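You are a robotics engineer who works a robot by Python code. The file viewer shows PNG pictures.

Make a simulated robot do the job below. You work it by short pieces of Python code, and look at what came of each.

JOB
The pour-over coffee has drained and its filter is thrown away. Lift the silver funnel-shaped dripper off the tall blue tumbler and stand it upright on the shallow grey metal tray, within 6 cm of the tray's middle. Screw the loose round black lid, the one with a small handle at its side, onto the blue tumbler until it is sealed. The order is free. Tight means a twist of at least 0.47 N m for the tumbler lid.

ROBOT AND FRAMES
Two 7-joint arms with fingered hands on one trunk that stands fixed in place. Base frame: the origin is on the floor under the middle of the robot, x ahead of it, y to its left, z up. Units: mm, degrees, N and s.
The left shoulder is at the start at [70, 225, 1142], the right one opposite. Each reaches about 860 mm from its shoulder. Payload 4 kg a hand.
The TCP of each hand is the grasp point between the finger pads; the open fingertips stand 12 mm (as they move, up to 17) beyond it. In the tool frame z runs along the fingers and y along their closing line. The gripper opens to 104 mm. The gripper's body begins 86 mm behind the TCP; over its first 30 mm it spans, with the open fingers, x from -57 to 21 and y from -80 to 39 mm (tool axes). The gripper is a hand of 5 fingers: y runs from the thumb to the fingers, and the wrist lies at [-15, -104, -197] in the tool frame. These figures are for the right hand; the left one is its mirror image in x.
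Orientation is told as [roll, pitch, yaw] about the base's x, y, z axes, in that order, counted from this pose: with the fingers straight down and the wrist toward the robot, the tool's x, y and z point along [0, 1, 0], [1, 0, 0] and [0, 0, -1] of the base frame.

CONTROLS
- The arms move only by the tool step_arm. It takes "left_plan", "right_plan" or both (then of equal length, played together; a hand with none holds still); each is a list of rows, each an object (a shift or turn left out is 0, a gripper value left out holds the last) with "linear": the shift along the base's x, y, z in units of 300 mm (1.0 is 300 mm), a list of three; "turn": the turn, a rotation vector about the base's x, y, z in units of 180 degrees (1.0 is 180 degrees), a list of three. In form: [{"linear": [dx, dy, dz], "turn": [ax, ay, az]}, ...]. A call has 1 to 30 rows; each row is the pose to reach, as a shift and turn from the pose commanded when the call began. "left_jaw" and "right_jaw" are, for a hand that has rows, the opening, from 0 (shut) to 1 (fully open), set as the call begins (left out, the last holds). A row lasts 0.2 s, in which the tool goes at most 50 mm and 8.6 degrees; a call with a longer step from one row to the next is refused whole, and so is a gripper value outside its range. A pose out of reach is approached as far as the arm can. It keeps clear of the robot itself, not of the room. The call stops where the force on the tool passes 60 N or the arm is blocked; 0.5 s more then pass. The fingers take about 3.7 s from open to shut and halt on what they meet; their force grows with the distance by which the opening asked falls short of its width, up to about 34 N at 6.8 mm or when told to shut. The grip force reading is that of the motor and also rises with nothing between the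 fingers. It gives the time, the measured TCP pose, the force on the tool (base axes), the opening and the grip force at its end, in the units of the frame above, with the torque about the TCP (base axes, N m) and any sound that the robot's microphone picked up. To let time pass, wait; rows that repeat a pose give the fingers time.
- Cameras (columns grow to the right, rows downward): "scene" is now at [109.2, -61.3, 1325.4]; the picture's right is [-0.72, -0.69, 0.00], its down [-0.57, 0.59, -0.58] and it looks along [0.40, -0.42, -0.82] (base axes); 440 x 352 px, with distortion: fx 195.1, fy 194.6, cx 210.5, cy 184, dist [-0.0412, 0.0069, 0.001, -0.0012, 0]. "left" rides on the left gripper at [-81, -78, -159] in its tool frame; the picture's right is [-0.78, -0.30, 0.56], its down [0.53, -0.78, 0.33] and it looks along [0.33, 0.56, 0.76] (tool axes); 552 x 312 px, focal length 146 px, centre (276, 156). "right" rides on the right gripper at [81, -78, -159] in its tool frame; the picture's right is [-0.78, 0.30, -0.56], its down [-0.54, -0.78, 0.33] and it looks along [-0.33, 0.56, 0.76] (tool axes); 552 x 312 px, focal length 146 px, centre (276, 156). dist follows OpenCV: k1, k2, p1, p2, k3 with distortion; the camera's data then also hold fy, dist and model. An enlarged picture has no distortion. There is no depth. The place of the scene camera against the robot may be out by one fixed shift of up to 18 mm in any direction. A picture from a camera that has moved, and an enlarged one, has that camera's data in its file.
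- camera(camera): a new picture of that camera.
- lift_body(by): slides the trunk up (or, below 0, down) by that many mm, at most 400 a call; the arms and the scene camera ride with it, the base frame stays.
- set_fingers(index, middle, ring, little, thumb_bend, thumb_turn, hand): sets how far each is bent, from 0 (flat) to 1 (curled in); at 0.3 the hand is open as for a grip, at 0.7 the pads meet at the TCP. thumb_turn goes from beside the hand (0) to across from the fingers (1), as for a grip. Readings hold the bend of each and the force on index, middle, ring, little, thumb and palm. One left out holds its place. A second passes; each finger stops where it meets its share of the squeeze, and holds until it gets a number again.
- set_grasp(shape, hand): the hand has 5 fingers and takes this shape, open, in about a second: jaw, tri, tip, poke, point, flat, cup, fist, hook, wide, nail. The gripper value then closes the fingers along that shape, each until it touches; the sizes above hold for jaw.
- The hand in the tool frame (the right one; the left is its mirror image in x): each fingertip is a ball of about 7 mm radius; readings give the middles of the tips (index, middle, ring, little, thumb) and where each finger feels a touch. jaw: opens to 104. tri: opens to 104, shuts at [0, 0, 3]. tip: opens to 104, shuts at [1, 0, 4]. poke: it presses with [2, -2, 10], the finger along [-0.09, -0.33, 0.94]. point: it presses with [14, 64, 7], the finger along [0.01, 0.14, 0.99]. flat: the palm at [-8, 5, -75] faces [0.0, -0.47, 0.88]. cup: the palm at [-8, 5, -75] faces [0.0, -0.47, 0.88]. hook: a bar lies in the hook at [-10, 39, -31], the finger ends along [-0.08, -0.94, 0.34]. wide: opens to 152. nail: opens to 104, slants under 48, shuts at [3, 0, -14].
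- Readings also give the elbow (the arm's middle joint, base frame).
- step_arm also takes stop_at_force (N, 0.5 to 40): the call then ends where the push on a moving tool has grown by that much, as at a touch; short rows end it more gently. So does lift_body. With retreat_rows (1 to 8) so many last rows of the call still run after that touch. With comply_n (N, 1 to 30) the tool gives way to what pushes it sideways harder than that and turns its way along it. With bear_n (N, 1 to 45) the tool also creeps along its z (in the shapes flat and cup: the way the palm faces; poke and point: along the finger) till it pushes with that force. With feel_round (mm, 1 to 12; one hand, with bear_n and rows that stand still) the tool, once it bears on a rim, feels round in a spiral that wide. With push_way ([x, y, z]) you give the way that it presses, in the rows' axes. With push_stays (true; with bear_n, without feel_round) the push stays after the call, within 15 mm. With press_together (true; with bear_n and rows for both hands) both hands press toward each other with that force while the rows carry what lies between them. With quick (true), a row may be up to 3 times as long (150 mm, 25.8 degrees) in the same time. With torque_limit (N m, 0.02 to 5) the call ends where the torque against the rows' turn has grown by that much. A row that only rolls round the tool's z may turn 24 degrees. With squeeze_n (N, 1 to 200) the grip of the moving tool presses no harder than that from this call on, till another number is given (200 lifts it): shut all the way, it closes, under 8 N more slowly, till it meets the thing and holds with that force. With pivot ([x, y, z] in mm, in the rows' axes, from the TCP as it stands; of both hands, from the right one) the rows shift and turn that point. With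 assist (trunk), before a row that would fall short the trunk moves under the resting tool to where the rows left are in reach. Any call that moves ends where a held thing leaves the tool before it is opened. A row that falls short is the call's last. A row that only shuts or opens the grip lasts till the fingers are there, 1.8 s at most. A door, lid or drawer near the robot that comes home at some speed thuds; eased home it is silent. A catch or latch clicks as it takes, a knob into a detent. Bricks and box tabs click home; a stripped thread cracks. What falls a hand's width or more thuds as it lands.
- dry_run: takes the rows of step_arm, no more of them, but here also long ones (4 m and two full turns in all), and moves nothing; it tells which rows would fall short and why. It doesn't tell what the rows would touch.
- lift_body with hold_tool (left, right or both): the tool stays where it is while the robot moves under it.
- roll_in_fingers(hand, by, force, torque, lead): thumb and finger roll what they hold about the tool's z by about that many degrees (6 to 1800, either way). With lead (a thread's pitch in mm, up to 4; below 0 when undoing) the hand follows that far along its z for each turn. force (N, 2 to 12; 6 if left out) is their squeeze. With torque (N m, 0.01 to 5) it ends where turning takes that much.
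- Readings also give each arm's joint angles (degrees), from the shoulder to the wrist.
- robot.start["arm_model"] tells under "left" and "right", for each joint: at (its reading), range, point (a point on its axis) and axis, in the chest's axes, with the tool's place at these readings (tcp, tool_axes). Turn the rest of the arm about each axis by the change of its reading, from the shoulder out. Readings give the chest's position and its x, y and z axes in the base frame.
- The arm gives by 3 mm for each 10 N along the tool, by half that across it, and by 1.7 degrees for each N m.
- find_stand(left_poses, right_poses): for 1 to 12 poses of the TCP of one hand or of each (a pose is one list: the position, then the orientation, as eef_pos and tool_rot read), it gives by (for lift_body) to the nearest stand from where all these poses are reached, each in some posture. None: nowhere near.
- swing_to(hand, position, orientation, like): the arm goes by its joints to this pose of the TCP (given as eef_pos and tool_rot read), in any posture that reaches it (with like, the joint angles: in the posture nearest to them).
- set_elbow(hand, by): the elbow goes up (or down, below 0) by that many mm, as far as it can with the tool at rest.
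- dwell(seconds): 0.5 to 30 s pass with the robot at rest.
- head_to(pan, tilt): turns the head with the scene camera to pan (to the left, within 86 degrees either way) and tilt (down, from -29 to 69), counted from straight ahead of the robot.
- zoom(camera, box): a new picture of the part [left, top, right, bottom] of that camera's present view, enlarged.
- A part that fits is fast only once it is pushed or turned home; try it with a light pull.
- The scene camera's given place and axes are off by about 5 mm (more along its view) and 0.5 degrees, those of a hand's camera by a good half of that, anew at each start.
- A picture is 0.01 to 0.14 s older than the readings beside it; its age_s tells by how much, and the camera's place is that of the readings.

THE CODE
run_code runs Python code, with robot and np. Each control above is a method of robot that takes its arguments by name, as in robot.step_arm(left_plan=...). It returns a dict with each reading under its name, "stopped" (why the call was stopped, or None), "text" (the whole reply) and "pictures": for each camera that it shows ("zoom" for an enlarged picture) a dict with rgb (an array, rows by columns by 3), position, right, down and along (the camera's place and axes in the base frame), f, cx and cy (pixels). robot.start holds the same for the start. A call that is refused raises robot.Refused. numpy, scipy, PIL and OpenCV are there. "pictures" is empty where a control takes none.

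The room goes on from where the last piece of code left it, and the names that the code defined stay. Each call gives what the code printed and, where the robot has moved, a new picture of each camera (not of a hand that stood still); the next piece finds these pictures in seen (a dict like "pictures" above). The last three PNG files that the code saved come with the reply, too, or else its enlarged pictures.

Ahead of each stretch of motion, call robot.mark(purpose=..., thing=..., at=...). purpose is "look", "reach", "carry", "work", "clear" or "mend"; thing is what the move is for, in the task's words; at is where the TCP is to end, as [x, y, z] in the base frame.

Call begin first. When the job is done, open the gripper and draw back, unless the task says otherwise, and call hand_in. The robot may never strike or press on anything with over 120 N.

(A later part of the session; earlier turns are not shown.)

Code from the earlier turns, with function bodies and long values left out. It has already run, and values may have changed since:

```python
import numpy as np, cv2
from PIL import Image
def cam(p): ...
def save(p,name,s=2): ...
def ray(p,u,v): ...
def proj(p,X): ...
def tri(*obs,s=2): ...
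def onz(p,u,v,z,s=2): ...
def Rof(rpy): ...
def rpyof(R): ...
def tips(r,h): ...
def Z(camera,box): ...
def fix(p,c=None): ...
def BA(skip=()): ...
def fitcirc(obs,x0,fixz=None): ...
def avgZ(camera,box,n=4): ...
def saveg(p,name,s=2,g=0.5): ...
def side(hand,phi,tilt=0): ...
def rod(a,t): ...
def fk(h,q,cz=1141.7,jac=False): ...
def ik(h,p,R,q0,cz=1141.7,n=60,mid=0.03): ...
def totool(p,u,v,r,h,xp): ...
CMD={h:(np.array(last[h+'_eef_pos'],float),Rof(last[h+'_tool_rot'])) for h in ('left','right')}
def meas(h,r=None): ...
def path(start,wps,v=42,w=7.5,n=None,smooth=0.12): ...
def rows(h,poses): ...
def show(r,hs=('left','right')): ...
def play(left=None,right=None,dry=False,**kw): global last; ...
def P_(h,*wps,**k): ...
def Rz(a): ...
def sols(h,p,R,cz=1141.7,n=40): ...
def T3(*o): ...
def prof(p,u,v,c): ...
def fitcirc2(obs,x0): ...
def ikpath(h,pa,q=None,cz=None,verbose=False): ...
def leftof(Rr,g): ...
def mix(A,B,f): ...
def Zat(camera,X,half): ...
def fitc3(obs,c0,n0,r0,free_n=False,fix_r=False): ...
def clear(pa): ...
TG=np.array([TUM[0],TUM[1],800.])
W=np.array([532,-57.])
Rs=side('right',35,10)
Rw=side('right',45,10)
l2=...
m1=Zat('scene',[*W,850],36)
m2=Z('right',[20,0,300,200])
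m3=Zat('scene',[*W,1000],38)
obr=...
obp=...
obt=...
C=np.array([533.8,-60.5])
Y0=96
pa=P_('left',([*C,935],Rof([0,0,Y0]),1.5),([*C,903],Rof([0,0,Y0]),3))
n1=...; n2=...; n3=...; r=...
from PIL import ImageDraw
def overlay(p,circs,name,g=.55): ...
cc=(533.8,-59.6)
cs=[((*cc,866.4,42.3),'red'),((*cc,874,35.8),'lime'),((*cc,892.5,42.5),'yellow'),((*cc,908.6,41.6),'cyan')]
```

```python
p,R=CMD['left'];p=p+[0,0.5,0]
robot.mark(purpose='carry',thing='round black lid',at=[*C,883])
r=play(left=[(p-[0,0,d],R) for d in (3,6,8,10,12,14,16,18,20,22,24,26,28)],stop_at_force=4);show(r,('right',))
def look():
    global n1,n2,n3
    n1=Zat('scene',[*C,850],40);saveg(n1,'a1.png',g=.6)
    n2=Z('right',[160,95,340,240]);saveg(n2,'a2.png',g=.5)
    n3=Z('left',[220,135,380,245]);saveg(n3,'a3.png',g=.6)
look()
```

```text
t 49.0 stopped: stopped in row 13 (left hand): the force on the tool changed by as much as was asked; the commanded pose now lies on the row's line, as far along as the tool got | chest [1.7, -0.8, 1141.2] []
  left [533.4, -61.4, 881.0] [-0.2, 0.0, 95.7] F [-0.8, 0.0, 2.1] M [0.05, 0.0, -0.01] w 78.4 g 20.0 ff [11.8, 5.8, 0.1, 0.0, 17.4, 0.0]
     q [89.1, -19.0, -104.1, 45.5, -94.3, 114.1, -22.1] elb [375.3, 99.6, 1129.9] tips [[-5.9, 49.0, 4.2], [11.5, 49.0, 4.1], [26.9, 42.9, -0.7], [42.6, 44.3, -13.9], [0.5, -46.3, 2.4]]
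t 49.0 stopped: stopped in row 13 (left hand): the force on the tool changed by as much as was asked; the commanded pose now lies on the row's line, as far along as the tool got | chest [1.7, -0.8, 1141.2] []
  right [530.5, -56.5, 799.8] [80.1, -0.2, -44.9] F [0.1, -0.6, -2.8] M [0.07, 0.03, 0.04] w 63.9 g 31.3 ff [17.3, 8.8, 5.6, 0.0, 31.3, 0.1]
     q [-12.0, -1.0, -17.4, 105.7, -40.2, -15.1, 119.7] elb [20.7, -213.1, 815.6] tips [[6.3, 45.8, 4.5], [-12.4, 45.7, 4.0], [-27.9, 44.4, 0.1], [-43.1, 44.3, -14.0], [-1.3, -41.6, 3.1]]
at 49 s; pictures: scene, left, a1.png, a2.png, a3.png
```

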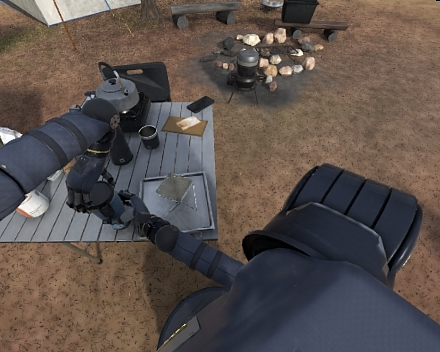

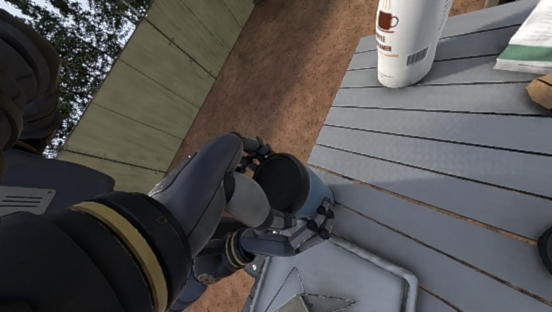

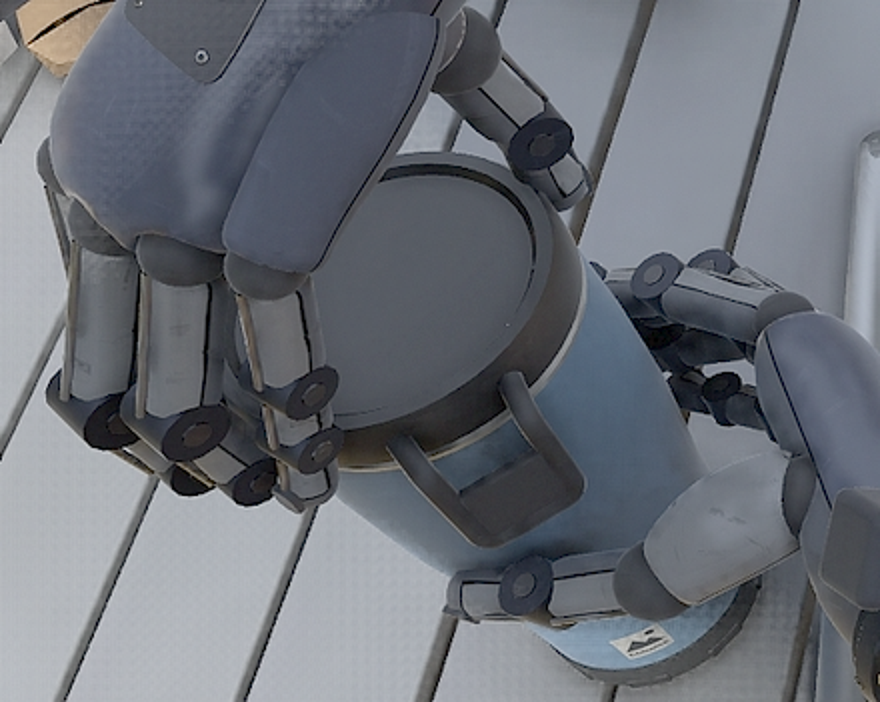

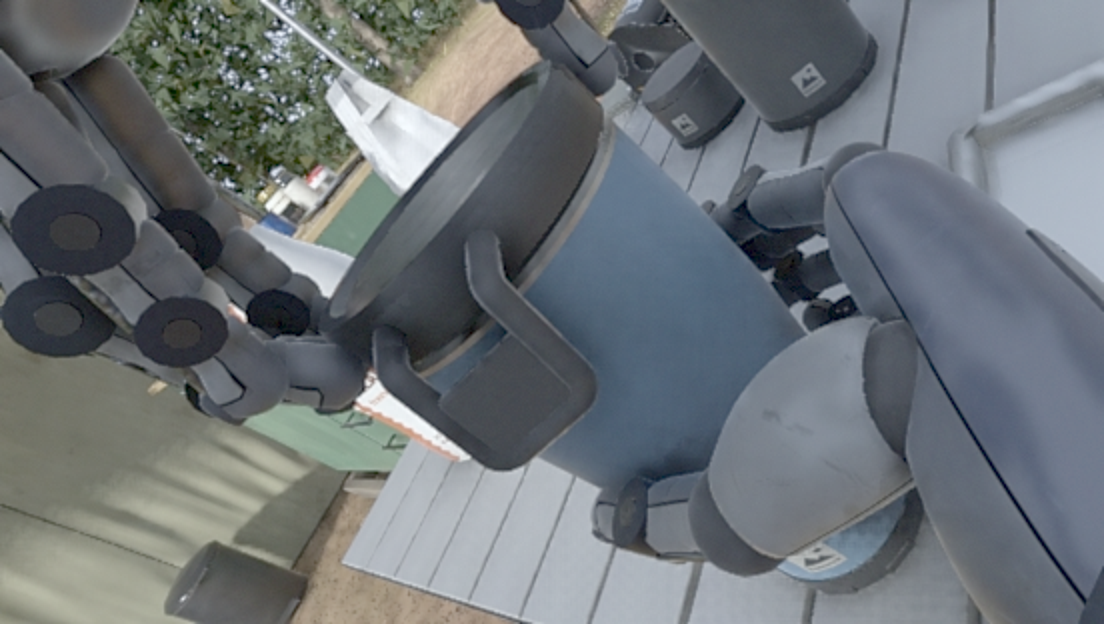

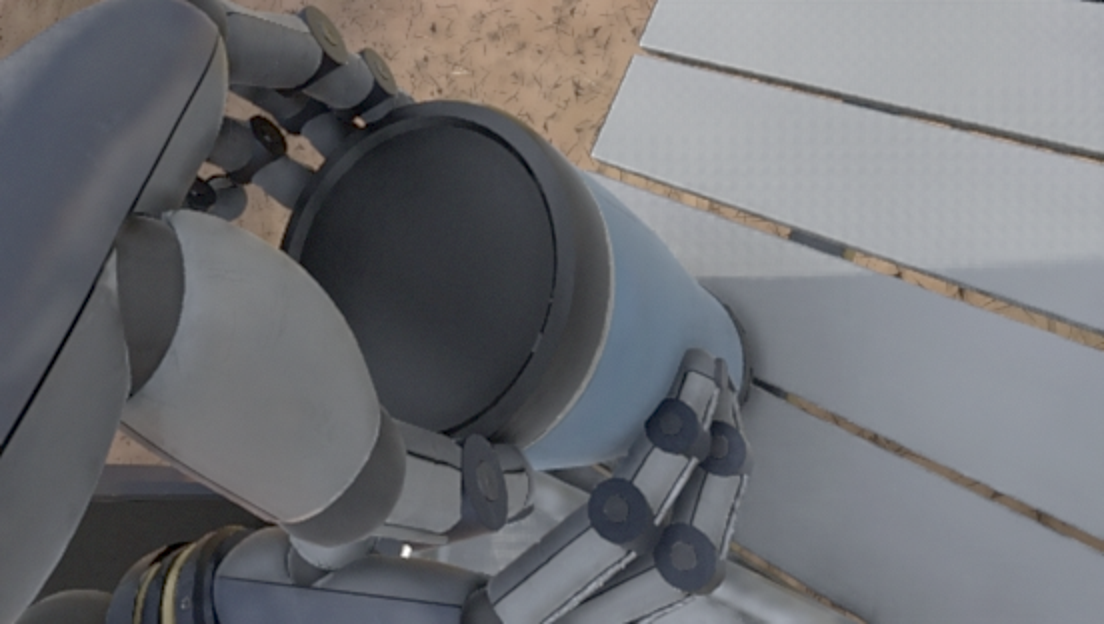

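```python
def stroke(deg,step,**kw):
    p,R=CMD['left'];c=p+R[:,1]*1.2;N=int(np.ceil(abs(deg)/step))
    pa=[(c+Rz(-deg*i/N)@(p-c),Rz(-deg*i/N)@R) for i in range(1,N+1)]
    return play(left=pa,**kw)
r=stroke(156,8,dry=True)
if 'every row is in reach' in r['text']:
    robot.mark(purpose='work',thing='round black lid (screw onto the tumbler)',at=[*C,879])
    r=stroke(156,8,bear_n=5,torque_limit=0.5,squeeze_n=30,left_jaw=0.62);show(r,('right',));print(r['text'][:400]);print(r.get('left_touch'))
    look()
```

```text
20 rows: every row is in reach
left fingertips at the last pose, as now bent (base frame): [[552.0, -104.0, 877.0], [567.0, -95.0, 877.0], [578.0, -82.0, 881.0], [591.0, -76.0, 894.0], [510.0, -18.0, 878.0]]
t 53.4 stopped: None | chest [1.9, -0.4, 1141.2] []
  left [533.4, -58.1, 879.7] [0.1, 0.2, -60.1] F [-1.1, 1.0, 3.3] M [0.03, 0.02, 0.06] w 77.0 g 29.9 ff [18.1, 8.9, 1.6, 0.1, 30.5, 0.0]
     q [100.8, 17.5, -115.4, 93.8, -94.3, 32.2, -158.6] elb [386.5, 305.9, 1190.1] tips [[-6.8, 48.5, 3.8], [12.7, 46.9, 4.2], [27.9, 41.5, -0.5], [42.1, 42.5, -13.0], [0.5, -46.3, 2.4]]
t 53.4 stopped: None | chest [1.9, -0.4, 1141.2] []
  right [531.0, -56.5, 799.8] [80.1, -0.3, -45.0] F [1.6, -1.3, -4.1] M [-0.03, 0.03, -0.06] w 62.9 g 28.6 ff [17.3, 8.0, 4.6, 0.1, 28.4, 0.0]
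     q [-12.0, -1.3, -17.3, 105.6, -40.5, -15.1, 119.7] elb [21.9, -210.2, 814.6] tips [[5.5, 46.8, 3.2], [-12.4, 45.7, 4.0], [-28.4, 44.3, 0.8], [-43.1, 44.3, -14.0], [-1.3, -41.6, 3.1]]
clock: 53.4
left_eef_pos: [533.4, -58.1, 879.7]
left_tool_rot: [0.1, 0.2, -60.1]
left_contact_force: [-1.1, 1.0, 3.3]
left_moment: [0.03, 0.02, 0.06]
left_gripper_width: 77.0
left_gripper_force: 29.9
left_shape: jaw
left_bend: [0.39, 0.39, 0.44, 0.44, 0.44, 0.99]
left_finger forces: [18.1, 8.9, 1.6, 0.1, 30.5, 0.0]
left_fingertips: [[-6.8, 48.5, 3.8], [12.7, 46.9, 4.2], [27.9, 41.5, -0.5], [42.1, 
[[-4.9, 44.4, 4.7], [10.1, 42.6, 4.2], [25.0, 35.9, 0.1], None, [0.1, -41.2, 3.0]]
at 53 s; pictures: scene, left, a1.png, a2.png, a3.png
```

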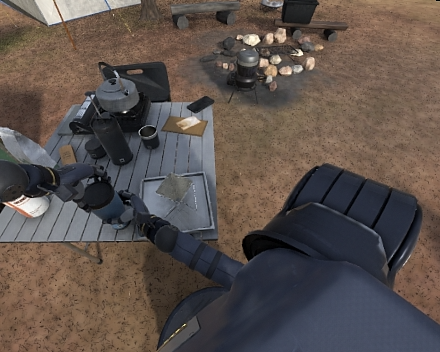

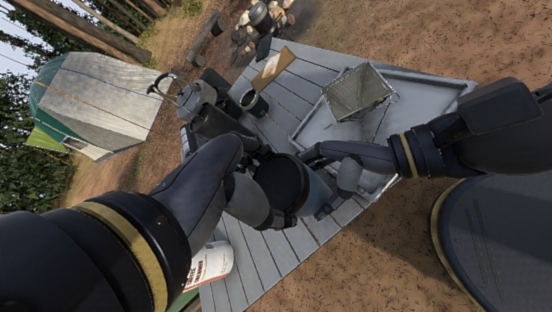

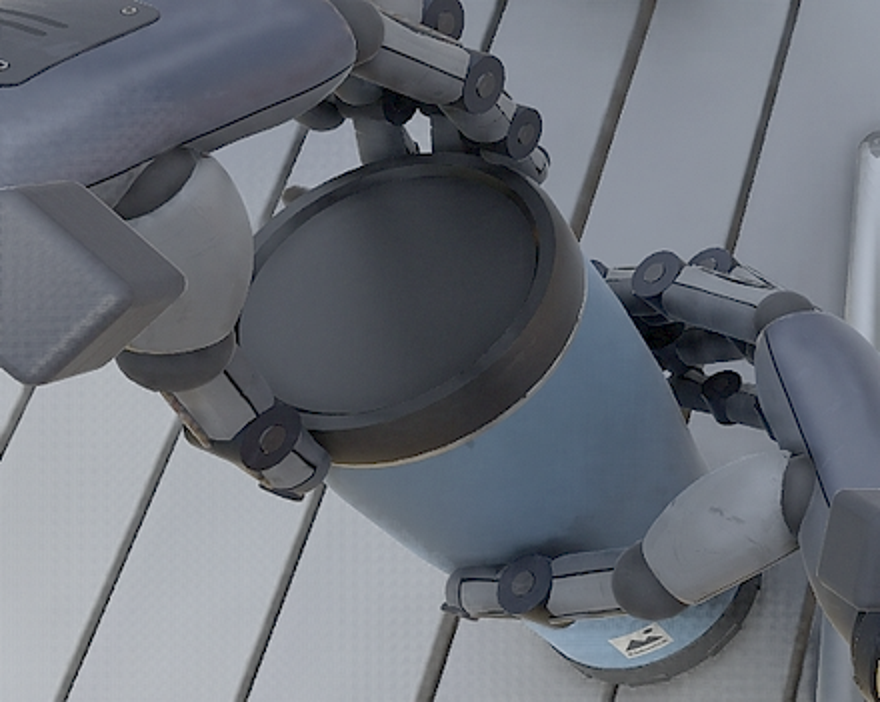

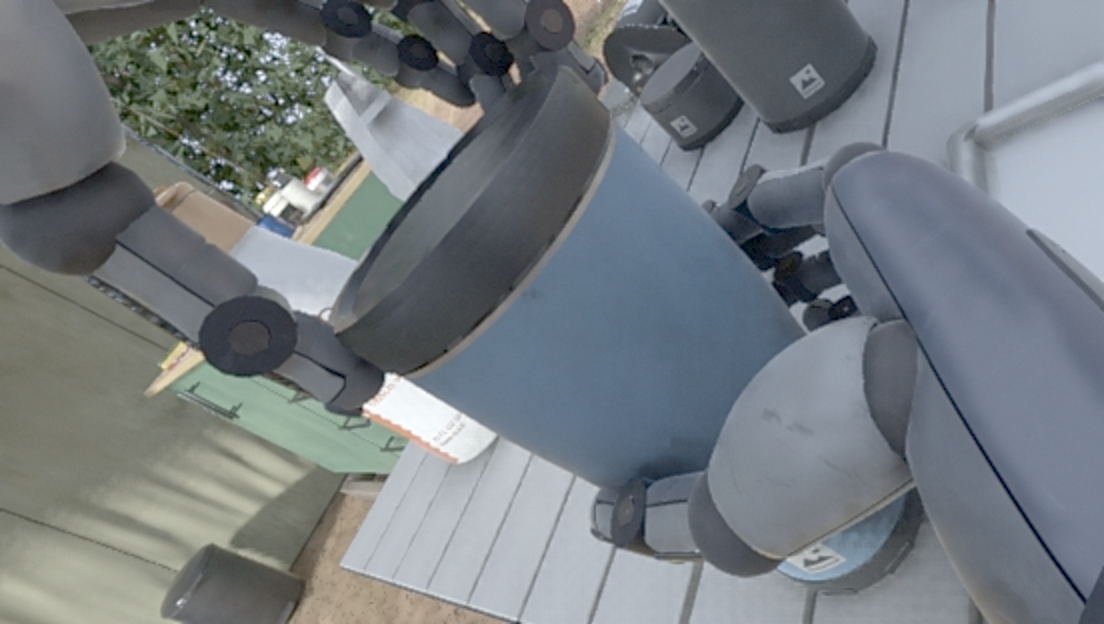

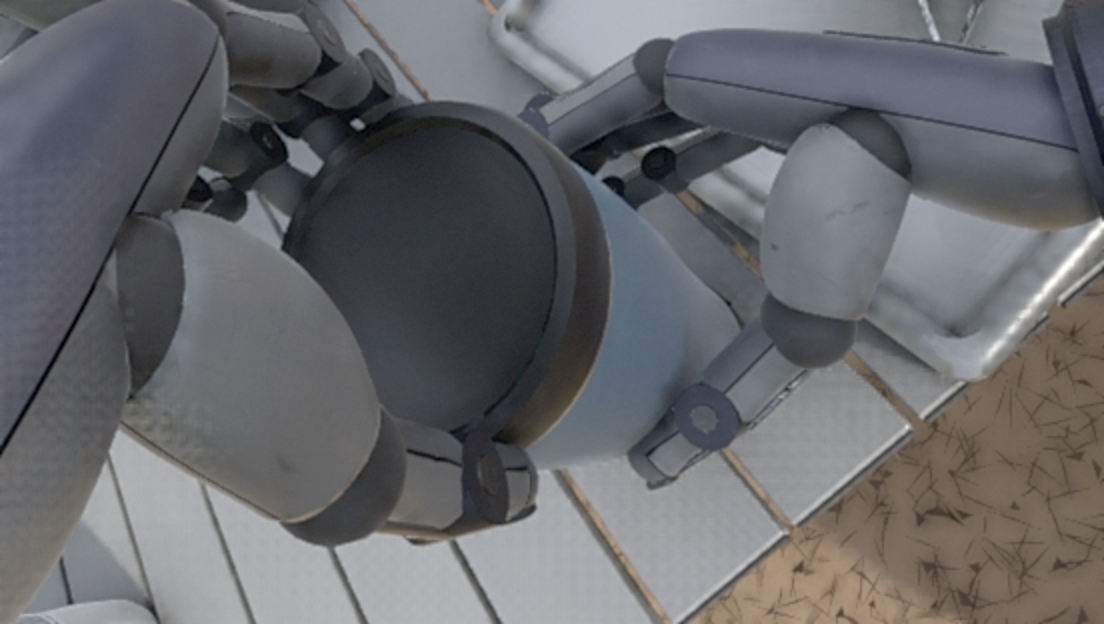

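```python
def regrip(Y,z):
    p,R=meas('left');CMD['left']=(p,R);y0=rpyof(R)[2];c=p+R[:,1]*1.2
    tgt=np.r_[(c-Rof([0,0,Y])[:,1]*1.2)[:2],z];hi=np.r_[c[:2],p[2]+21]
    up=[(p,R),((p+hi)/2,Rof([0,0,y0+4])),(hi,Rof([0,0,y0+12]))]
    N=int(np.ceil((Y-y0-24)/16));ys=np.linspace(y0+12,Y-12,N+1)[1:]
    pa=up+[(hi,Rof([0,0,y])) for y in ys]+[(hi*.65+tgt*.35,Rof([0,0,Y-4])),(hi*.25+tgt*.75,Rof([0,0,Y])),(tgt,Rof([0,0,Y]))]
    r=play(left=pa,dry=True);assert 'every row is in reach' in r['text']
    robot.mark(purpose='reach',thing='round black lid (new grip for the next turn)',at=tgt.tolist())
    r=play(left=pa,left_jaw=0.93)
    assert not r['stopped'] and np.linalg.norm(r['left_contact_force'])<3 and np.linalg.norm(meas('left')[0]-tgt)<3
    r=play(left=[CMD['left']]*2,left_jaw=0.62,squeeze_n=32);show(r,('right',));print(r.get('left_touch'))
regrip(96,880.0)
look()
```

```text
15 rows: every row is in reach
left fingertips at the last pose, as now bent (base frame): [[535.0, -12.0, 874.0], [517.0, -15.0, 874.0], [502.0, -22.0, 878.0], [487.0, -22.0, 891.0], [538.0, -106.0, 875.0]]
t 57.6 stopped: None | chest [0.1, -0.4, 1139.9] []
  left [533.9, -60.8, 877.2] [-0.2, -0.3, 95.8] F [0.1, 0.6, 0.4] M [-0.01, 0.01, 0.04] w 94.3 g 0.1 ff [0.1, 0.0, 0.1, 0.2, 0.1, 0.1]
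     q [88.0, -19.2, -102.8, 44.8, -96.5, 114.9, -22.5] elb [374.5, 98.9, 1126.3] tips [[-5.3, 55.1, 4.0], [11.0, 55.6, 3.7], [27.5, 56.3, 0.4], [42.0, 54.1, -16.2], [0.6, -56.7, 2.0]]
t 58.8 stopped: None | chest [0.1, -0.3, 1139.9] []
  left [533.8, -61.2, 877.6] [-0.2, -0.1, 95.7] F [1.3, -2.9, 1.2] M [-0.12, 0.0, 0.05] w 83.2 g 31.9 ff [17.3, 8.6, 0.5, 0.0, 29.0, 0.0]
     q [88.0, -19.1, -102.7, 45.1, -96.5, 114.8, -22.4] elb [373.2, 99.6, 1128.4] tips [[-6.2, 48.7, 4.0], [12.7, 49.4, 4.0], [26.7, 44.5, 0.2], [41.8, 44.4, -13.0], [-0.8, -45.3, 4.7]]
t 58.8 stopped: None | chest [0.1, -0.3, 1139.9] []
  right [529.3, -57.6, 799.6] [80.0, -0.3, -44.9] F [-0.3, 2.4, -3.5] M [-0.05, -0.03, -0.02] w 62.9 g 29.0 ff [16.2, 6.7, 3.8, 0.0, 29.0, 0.0]
     q [-12.0, -1.2, -17.4, 105.6, -40.6, -14.9, 119.7] elb [18.8, -211.0, 814.3] tips [[6.4, 45.8, 3.3], [-11.3, 44.7, 3.8], [-28.4, 44.3, 0.8], [-43.1, 44.3, -14.0], [0.1, -41.9, 3.3]]
[[-6.2, 44.6, 3.9], [10.0, 44.9, 3.6], [24.1, 38.9, 1.4], None, [-0.1, -40.6, 1.3]]
at 59 s; pictures: scene, left, a1.png, a2.png, a3.png
```

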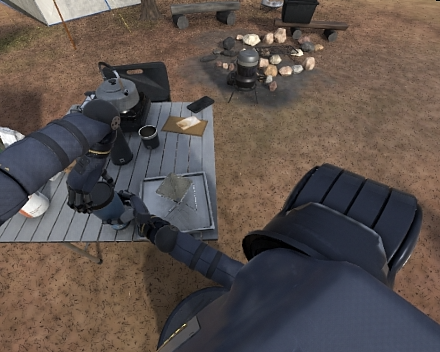

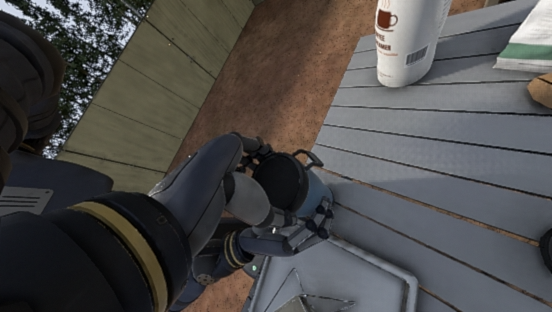

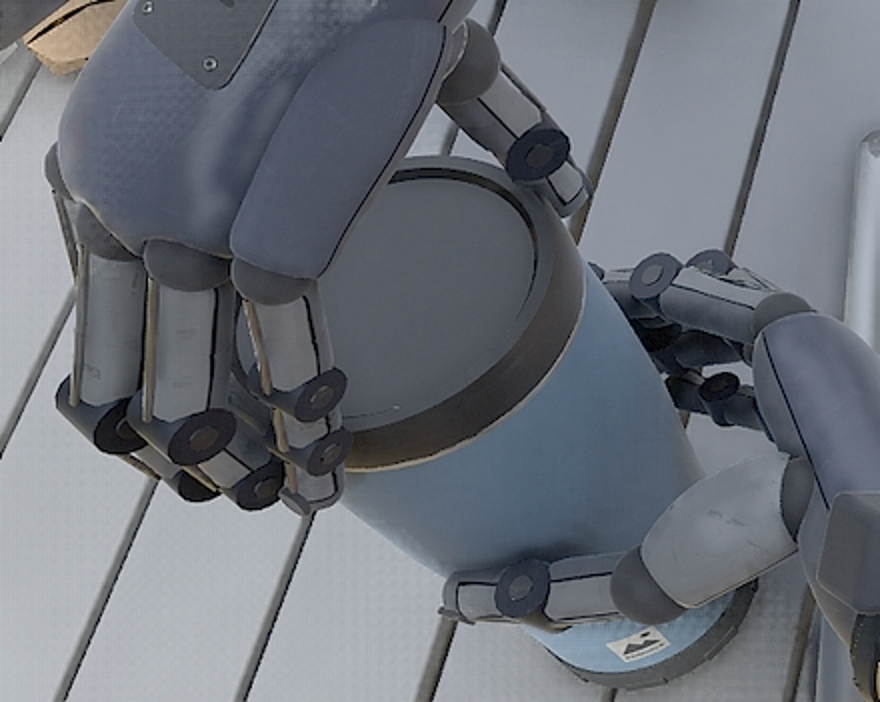

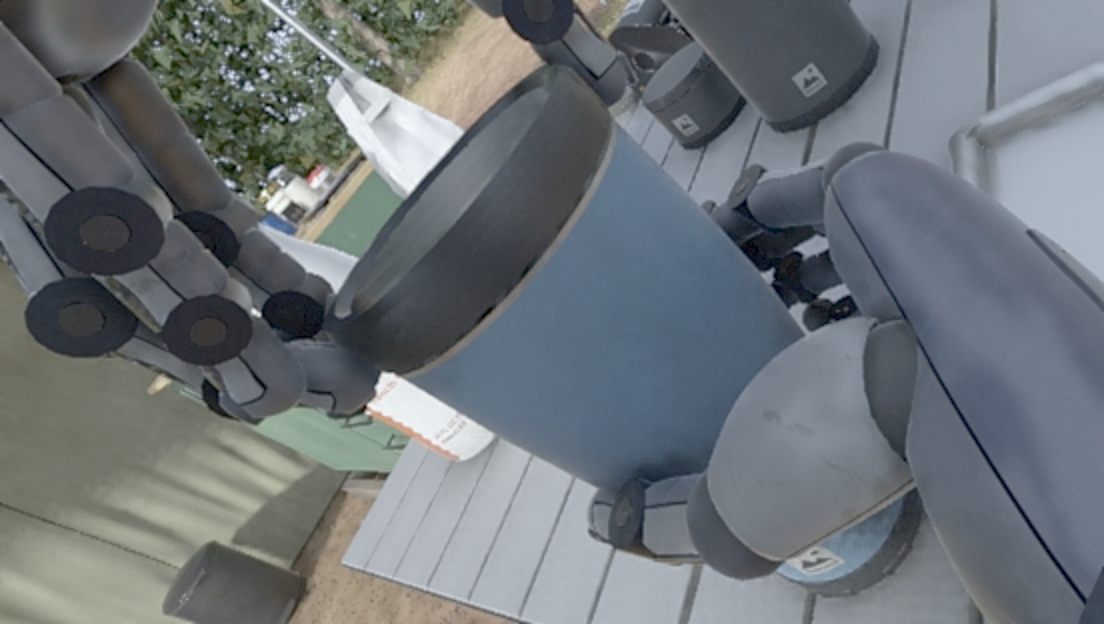

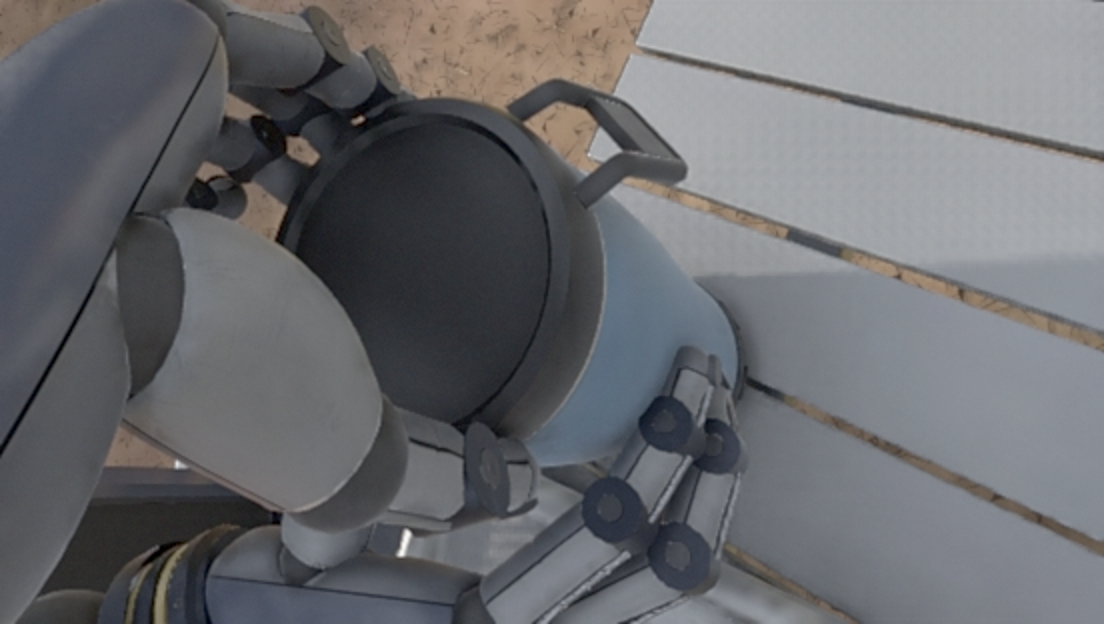

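```python
robot.mark(purpose='work',thing='round black lid (screw onto the tumbler)',at=[*C,877])
r=stroke(156,5.3,bear_n=4,torque_limit=0.25);show(r,('right',));print(r.get('left_touch'))
look()
```

```text
t 63.3 stopped: stopped in row 20 (left hand): the torque grew by the amount asked; the commanded pose is now the measured one | chest [0.1, -0.8, 1139.9] []
  left [531.8, -60.6, 876.7] [0.0, 0.1, -0.6] F [-0.1, -1.4, 1.0] M [-0.01, 0.06, 0.06] w 79.6 g 32.0 ff [18.3, 10.4, 2.1, 0.0, 29.7, 0.0]
     q [99.3, 6.6, -111.9, 97.5, -122.3, 71.2, -78.6] elb [398.9, 244.2, 1189.4] tips [[-6.4, 47.9, 4.4], [11.7, 49.1, 3.9], [26.9, 43.6, 0.2], [41.8, 44.4, -13.0], [0.2, -46.4, 2.7]]
t 63.3 stopped: stopped in row 20 (left hand): the torque grew by the amount asked; the commanded pose is now the measured one | chest [0.1, -0.8, 1139.9] []
  right [532.5, -57.0, 799.4] [79.9, -0.4, -45.5] F [-0.4, 1.4, -3.9] M [-0.02, -0.01, -0.1] w 62.9 g 29.1 ff [16.4, 7.3, 4.5, 0.1, 29.8, 0.0]
     q [-12.1, -2.2, -17.0, 105.5, -41.3, -15.1, 119.5] elb [18.2, -204.9, 811.6] tips [[6.4, 45.8, 3.3], [-11.3, 44.7, 3.8], [-28.4, 44.3, 0.8], [-43.1, 44.3, -14.0], [-1.8, -41.7, 3.6]]
[[-5.1, 43.7, 4.6], [11.4, 44.2, 3.4], [24.4, 38.9, 0.3], None, [1.0, -40.3, 1.5]]
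at 63 s; pictures: scene, left, a1.png, a2.png, a3.png
```

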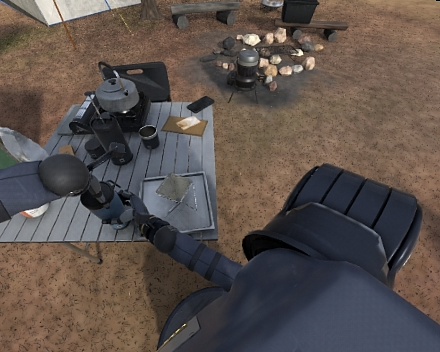

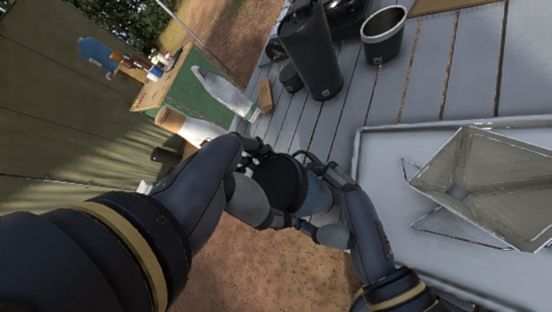

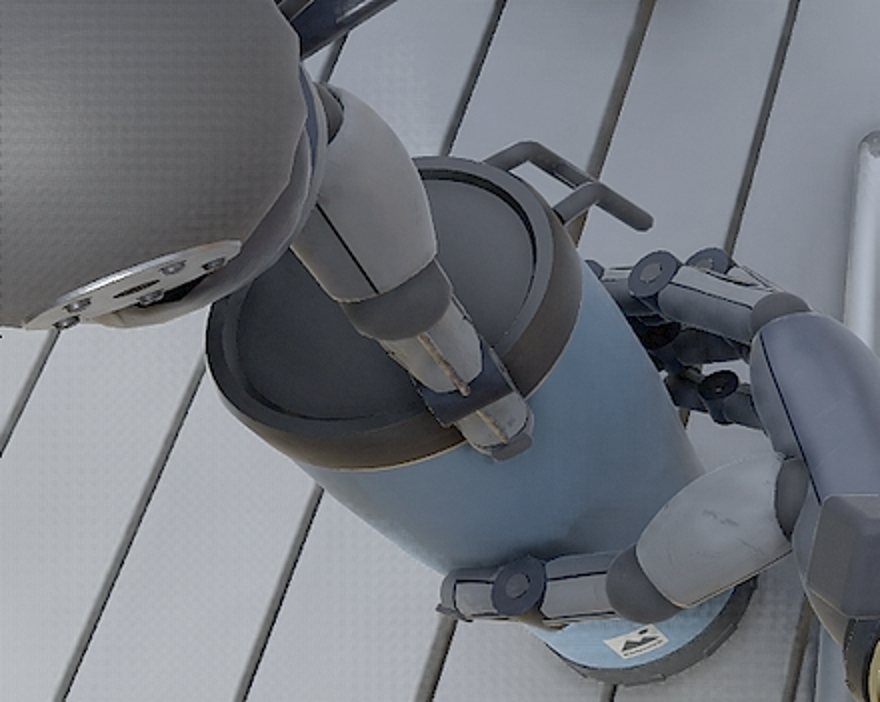

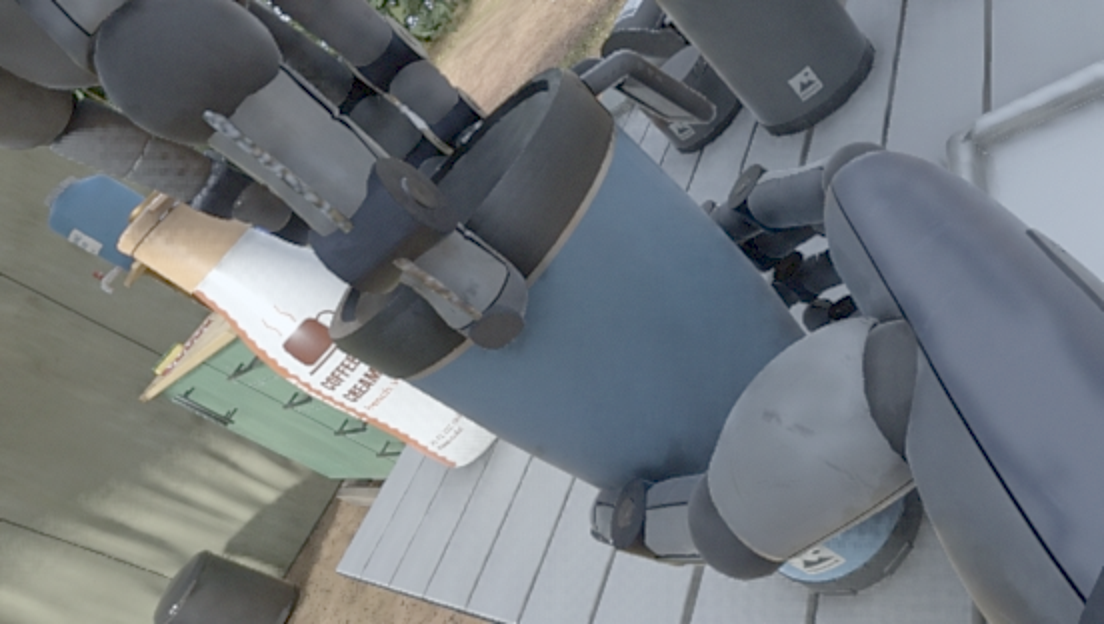

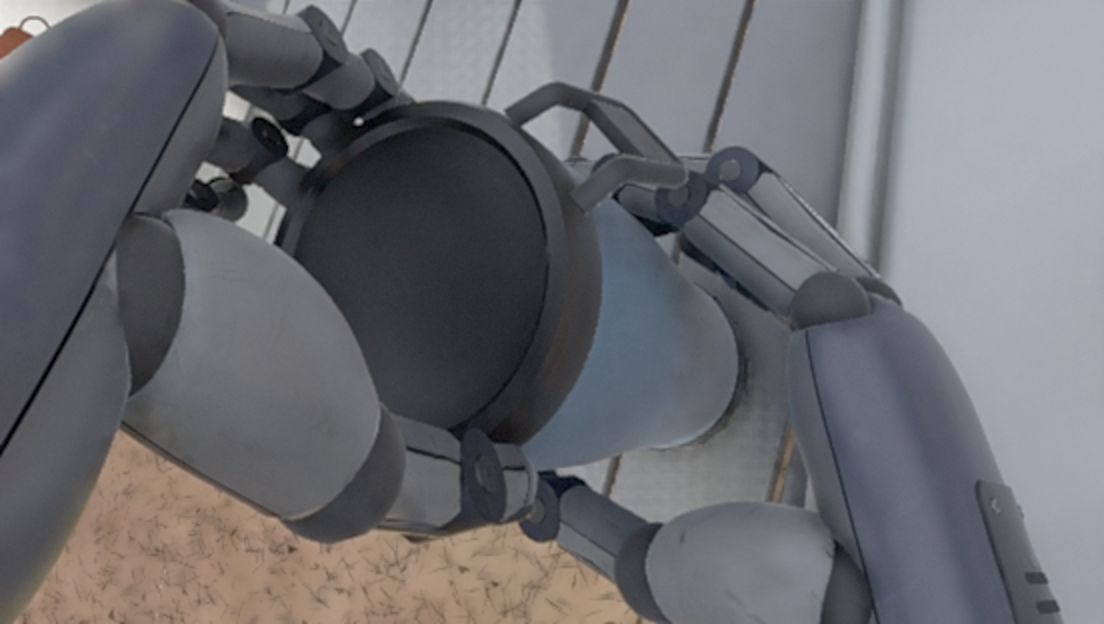

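```python
robot.mark(purpose='work',thing='round black lid (tighten)',at=[*C,876.5])
r=stroke(54,2.0,bear_n=4,torque_limit=0.64);show(r,('right',));print(r.get('left_touch'));print(r['text'][-500:])
look()
```

```text
t 67.7 stopped: stopped in row 9 (left hand): the torque grew by the amount asked; the commanded pose is now the measured one | chest [0.0, -0.2, 1139.9] []
  left [531.6, -59.4, 877.3] [-0.2, 0.5, -14.1] F [-0.6, -2.4, 1.1] M [-0.03, 0.06, 0.59] w 78.5 g 32.1 ff [17.3, 10.2, 3.9, 0.0, 31.7, 0.1]
     q [99.7, 10.5, -112.6, 99.3, -123.3, 61.5, -90.8] elb [393.9, 267.4, 1187.3] tips [[-6.4, 47.9, 4.4], [11.7, 49.1, 3.9], [26.9, 43.6, 0.2], [41.8, 44.4, -13.0], [0.8, -45.1, 3.2]]
t 67.7 stopped: stopped in row 9 (left hand): the torque grew by the amount asked; the commanded pose is now the measured one | chest [0.0, -0.2, 1139.9] []
  right [533.4, -56.7, 799.0] [79.6, -0.6, -47.5] F [0.0, 2.9, -4.8] M [-0.08, -0.01, -0.57] w 63.0 g 28.3 ff [16.6, 7.4, 3.9, 0.1, 29.7, 0.1]
     q [-12.9, -5.4, -15.6, 105.3, -44.0, -14.7, 118.9] elb [15.7, -187.8, 820.0] tips [[6.4, 45.8, 3.3], [-11.3, 44.7, 3.8], [-28.3, 44.4, -0.2], [-43.1, 44.3, -14.0], [-0.3, -41.7, 3.3]]
[[-5.2, 44.4, 4.2], [11.7, 45.0, 3.5], [23.9, 38.8, 0.1], None, [1.1, -40.9, 1.5]]
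28.9, 39.5, 1.7], -, [-0.5, -36.7, 1.5]]
right_joint angles: [-12.9, -5.4, -15.6, 105.3, -44.0, -14.7, 118.9]
right_elbow: [15.7, -187.8, 820.0]
left joints allow a turn about the tool's z of: [40.0, -120.0]
trunk travel left (down, up): [-636.0, 304.0]
chest position: [0.0, -0.2, 1139.9]
chest axes: [[1.0, 0.0, -0.0005], [0.0, 1.0, 0.0], [0.0005, 0.0, 1.0]]
head pan, tilt: [-46.0, 54.7]
stopped in row 9 (left hand): the torque grew by the amount asked; the commanded pose is now the measured one
at 68 s; pictures: scene, left, a1.png, a2.png, a3.png
```

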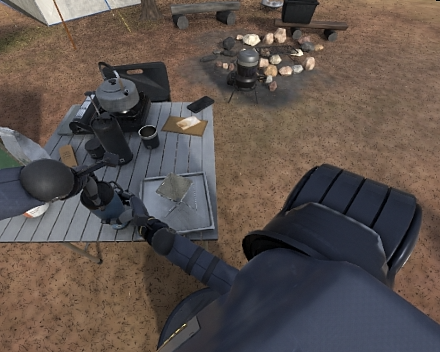

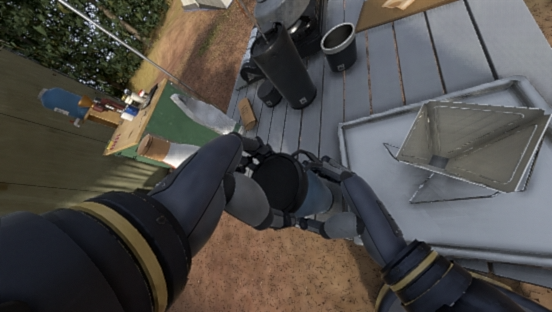

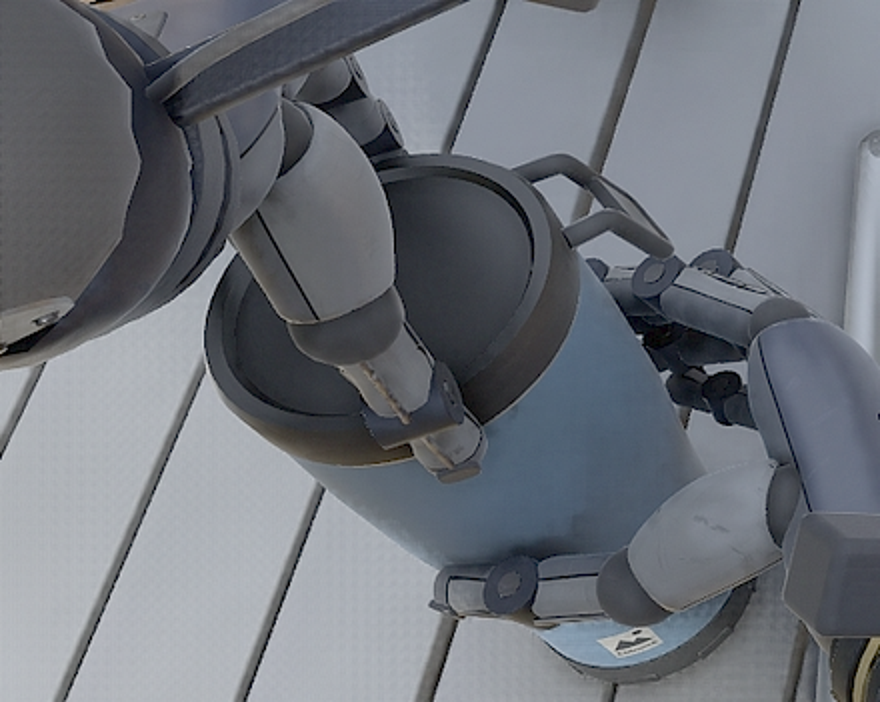

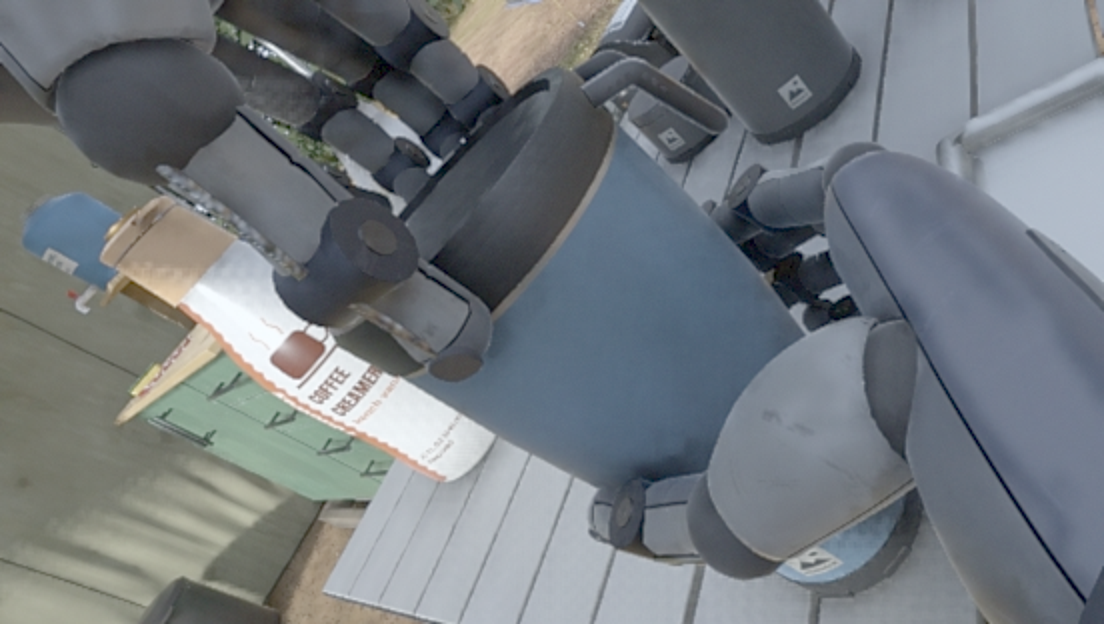

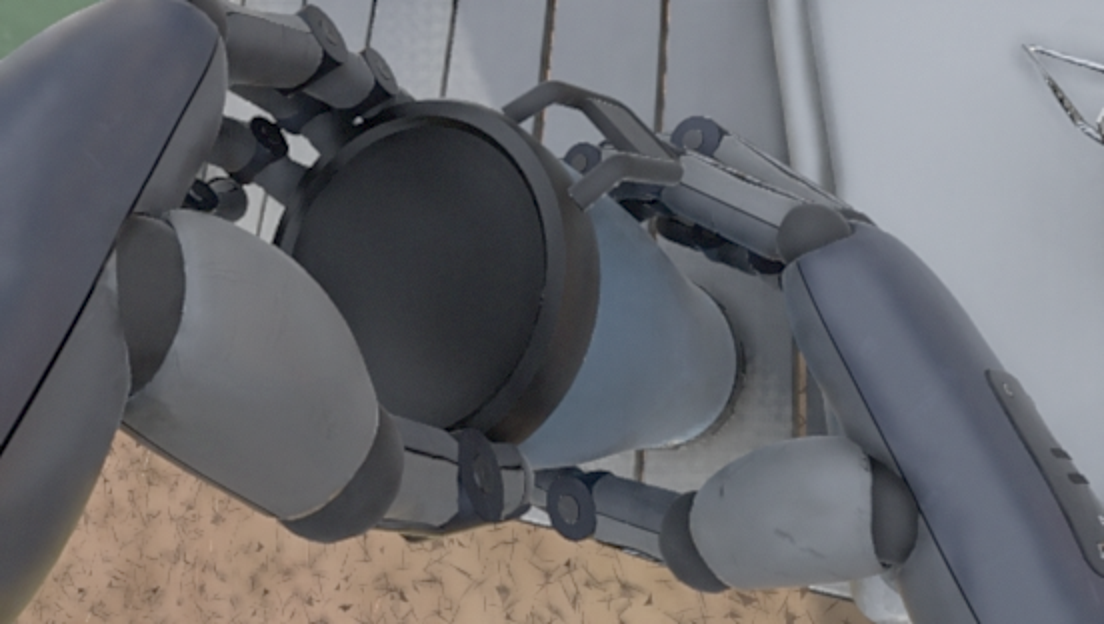

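```python
p,R=CMD['left'];end=np.array([500,40,1040.])
pa=[(p,R)]+P_('left',(p+[0,0,40],R,2),(end,R))
r=play(left=pa,dry=True);assert 'every row is in reach' in r['text']
robot.mark(purpose='clear',thing='round black lid',at=end.tolist())
r=play(left=pa,left_jaw=0.95);show(r,('right',));assert not r['stopped']
CMD['right']=meas('right');p,R=CMD['right']
H=np.array([645.5,-398.7,799.])
pa=P_('right',(p+[0,0,20],Rw,3),([*(W+[8,-25]),870],Rw,1.8),(H+[-5,20,68],Rs,1.3),(H+[0,0,9],Rs,2.2))
print(clear(pa));r=play(right=pa,dry=True);assert 'every row is in reach' in r['text'] and clear(pa)>15
robot.mark(purpose='carry',thing='tall blue tumbler (back to its place)',at=H.tolist())
r=play(right=pa);assert not r['stopped']
p,R=CMD['right']
r=play(right=[(p-[0,0,2*i],R) for i in range(1,9)],stop_at_force=6)
o1=Zat('scene',TG,45);saveg(o1,'a1.png',g=.7)
o3=Z('right',[150,100,380,270]);saveg(o3,'a3.png',g=.7)
```

```text
9 rows: every row is in reach
left fingertips at the last pose, as now bent (base frame): [[545.0, 22.0, 1035.0], [551.0, 38.0, 1035.0], [549.0, 55.0, 1039.0], [554.0, 69.0, 1052.0], [457.0, 53.0, 1037.0]]
t 70.7 stopped: None | chest [0.0, -0.2, 1139.9] []
  left [499.5, 39.8, 1039.5] [-0.2, 0.3, -15.2] F [0.2, 0.1, -0.4] M [0.0, 0.01, 0.01] w 94.8 g 0.1 ff [0.0, 0.1, 0.1, 0.0, 0.0, 0.2]
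     q [117.7, 31.7, -103.0, 115.4, -103.2, 68.4, -106.3] elb [330.6, 381.8, 1273.0] tips [[-5.3, 56.7, 4.0], [10.7, 56.9, 4.1], [28.4, 57.5, -0.5], [43.5, 55.0, -17.9], [0.1, -57.3, 2.5]]
t 70.7 stopped: None | chest [0.0, -0.2, 1139.9] []
  right [532.9, -57.1, 799.2] [79.8, -0.5, -46.4] F [-0.3, 0.8, -4.5] M [0.02, 0.05, -0.01] w 63.0 g 28.5 ff [16.3, 8.0, 4.3, 0.0, 28.6, 0.0]
     q [-12.5, -3.7, -16.3, 105.5, -42.4, -15.1, 119.2] elb [18.9, -198.0, 815.6] tips [[6.4, 45.8, 3.3], [-10.7, 44.6, 3.3], [-28.3, 44.4, -0.2], [-43.1, 44.3, -14.0], [-0.7, -41.7, 3.5]]
30
19 rows: every row is in reach
right fingertips at the last pose, as now bent (base frame): [[675.0, -434.0, 813.0], [672.0, -435.0, 796.0], [666.0, -438.0, 780.0], [654.0, -447.0, 768.0], [623.0, -363.0, 806.0]]
t 74.9 stopped: None | chest [0.4, -0.8, 1140.3] []
  right [644.9, -399.4, 806.1] [79.9, 0.0, -55.1] F [0.7, 0.0, -5.2] M [0.02, 0.02, 0.0] w 62.9 g 30.0 ff [16.4, 7.6, 3.7, 0.1, 27.6, 0.0]
     q [5.5, 34.9, -5.8, 81.0, -5.0, -3.4, 124.4] elb [117.2, -411.3, 873.2] tips [[4.9, 46.1, 3.4], [-12.2, 44.7, 3.9], [-28.3, 44.4, -0.2], [-43.1, 44.3, -14.0], [-0.7, -41.7, 3.5]]
t 77.0 stopped: stopped in row 8 (right hand): the force on the tool changed by as much as was asked; the commanded pose now lies on the row's line, as far along as the tool got | chest [-0.3, -0.5, 1140.2] []
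  right [645.4, -399.8, 799.8] [80.0, -0.3, -55.4] F [0.3, -0.1, -0.7] M [-0.16, -0.16, 0.03] w 63.4 g 32.2 ff [18.0, 8.0, 4.5, 0.0, 30.1, 0.0]
     q [5.8, 33.6, -5.5, 79.1, -5.5, -1.8, 123.3] elb [120.9, -405.2, 869.3] tips [[6.1, 46.1, 3.9], [-11.1, 44.1, 3.6], [-28.3, 44.4, -0.2], [-43.1, 44.3, -14.0], [1.6, -42.3, 2.8]]
at 77 s; pictures: scene, right, left, a1.png, a3.png
```

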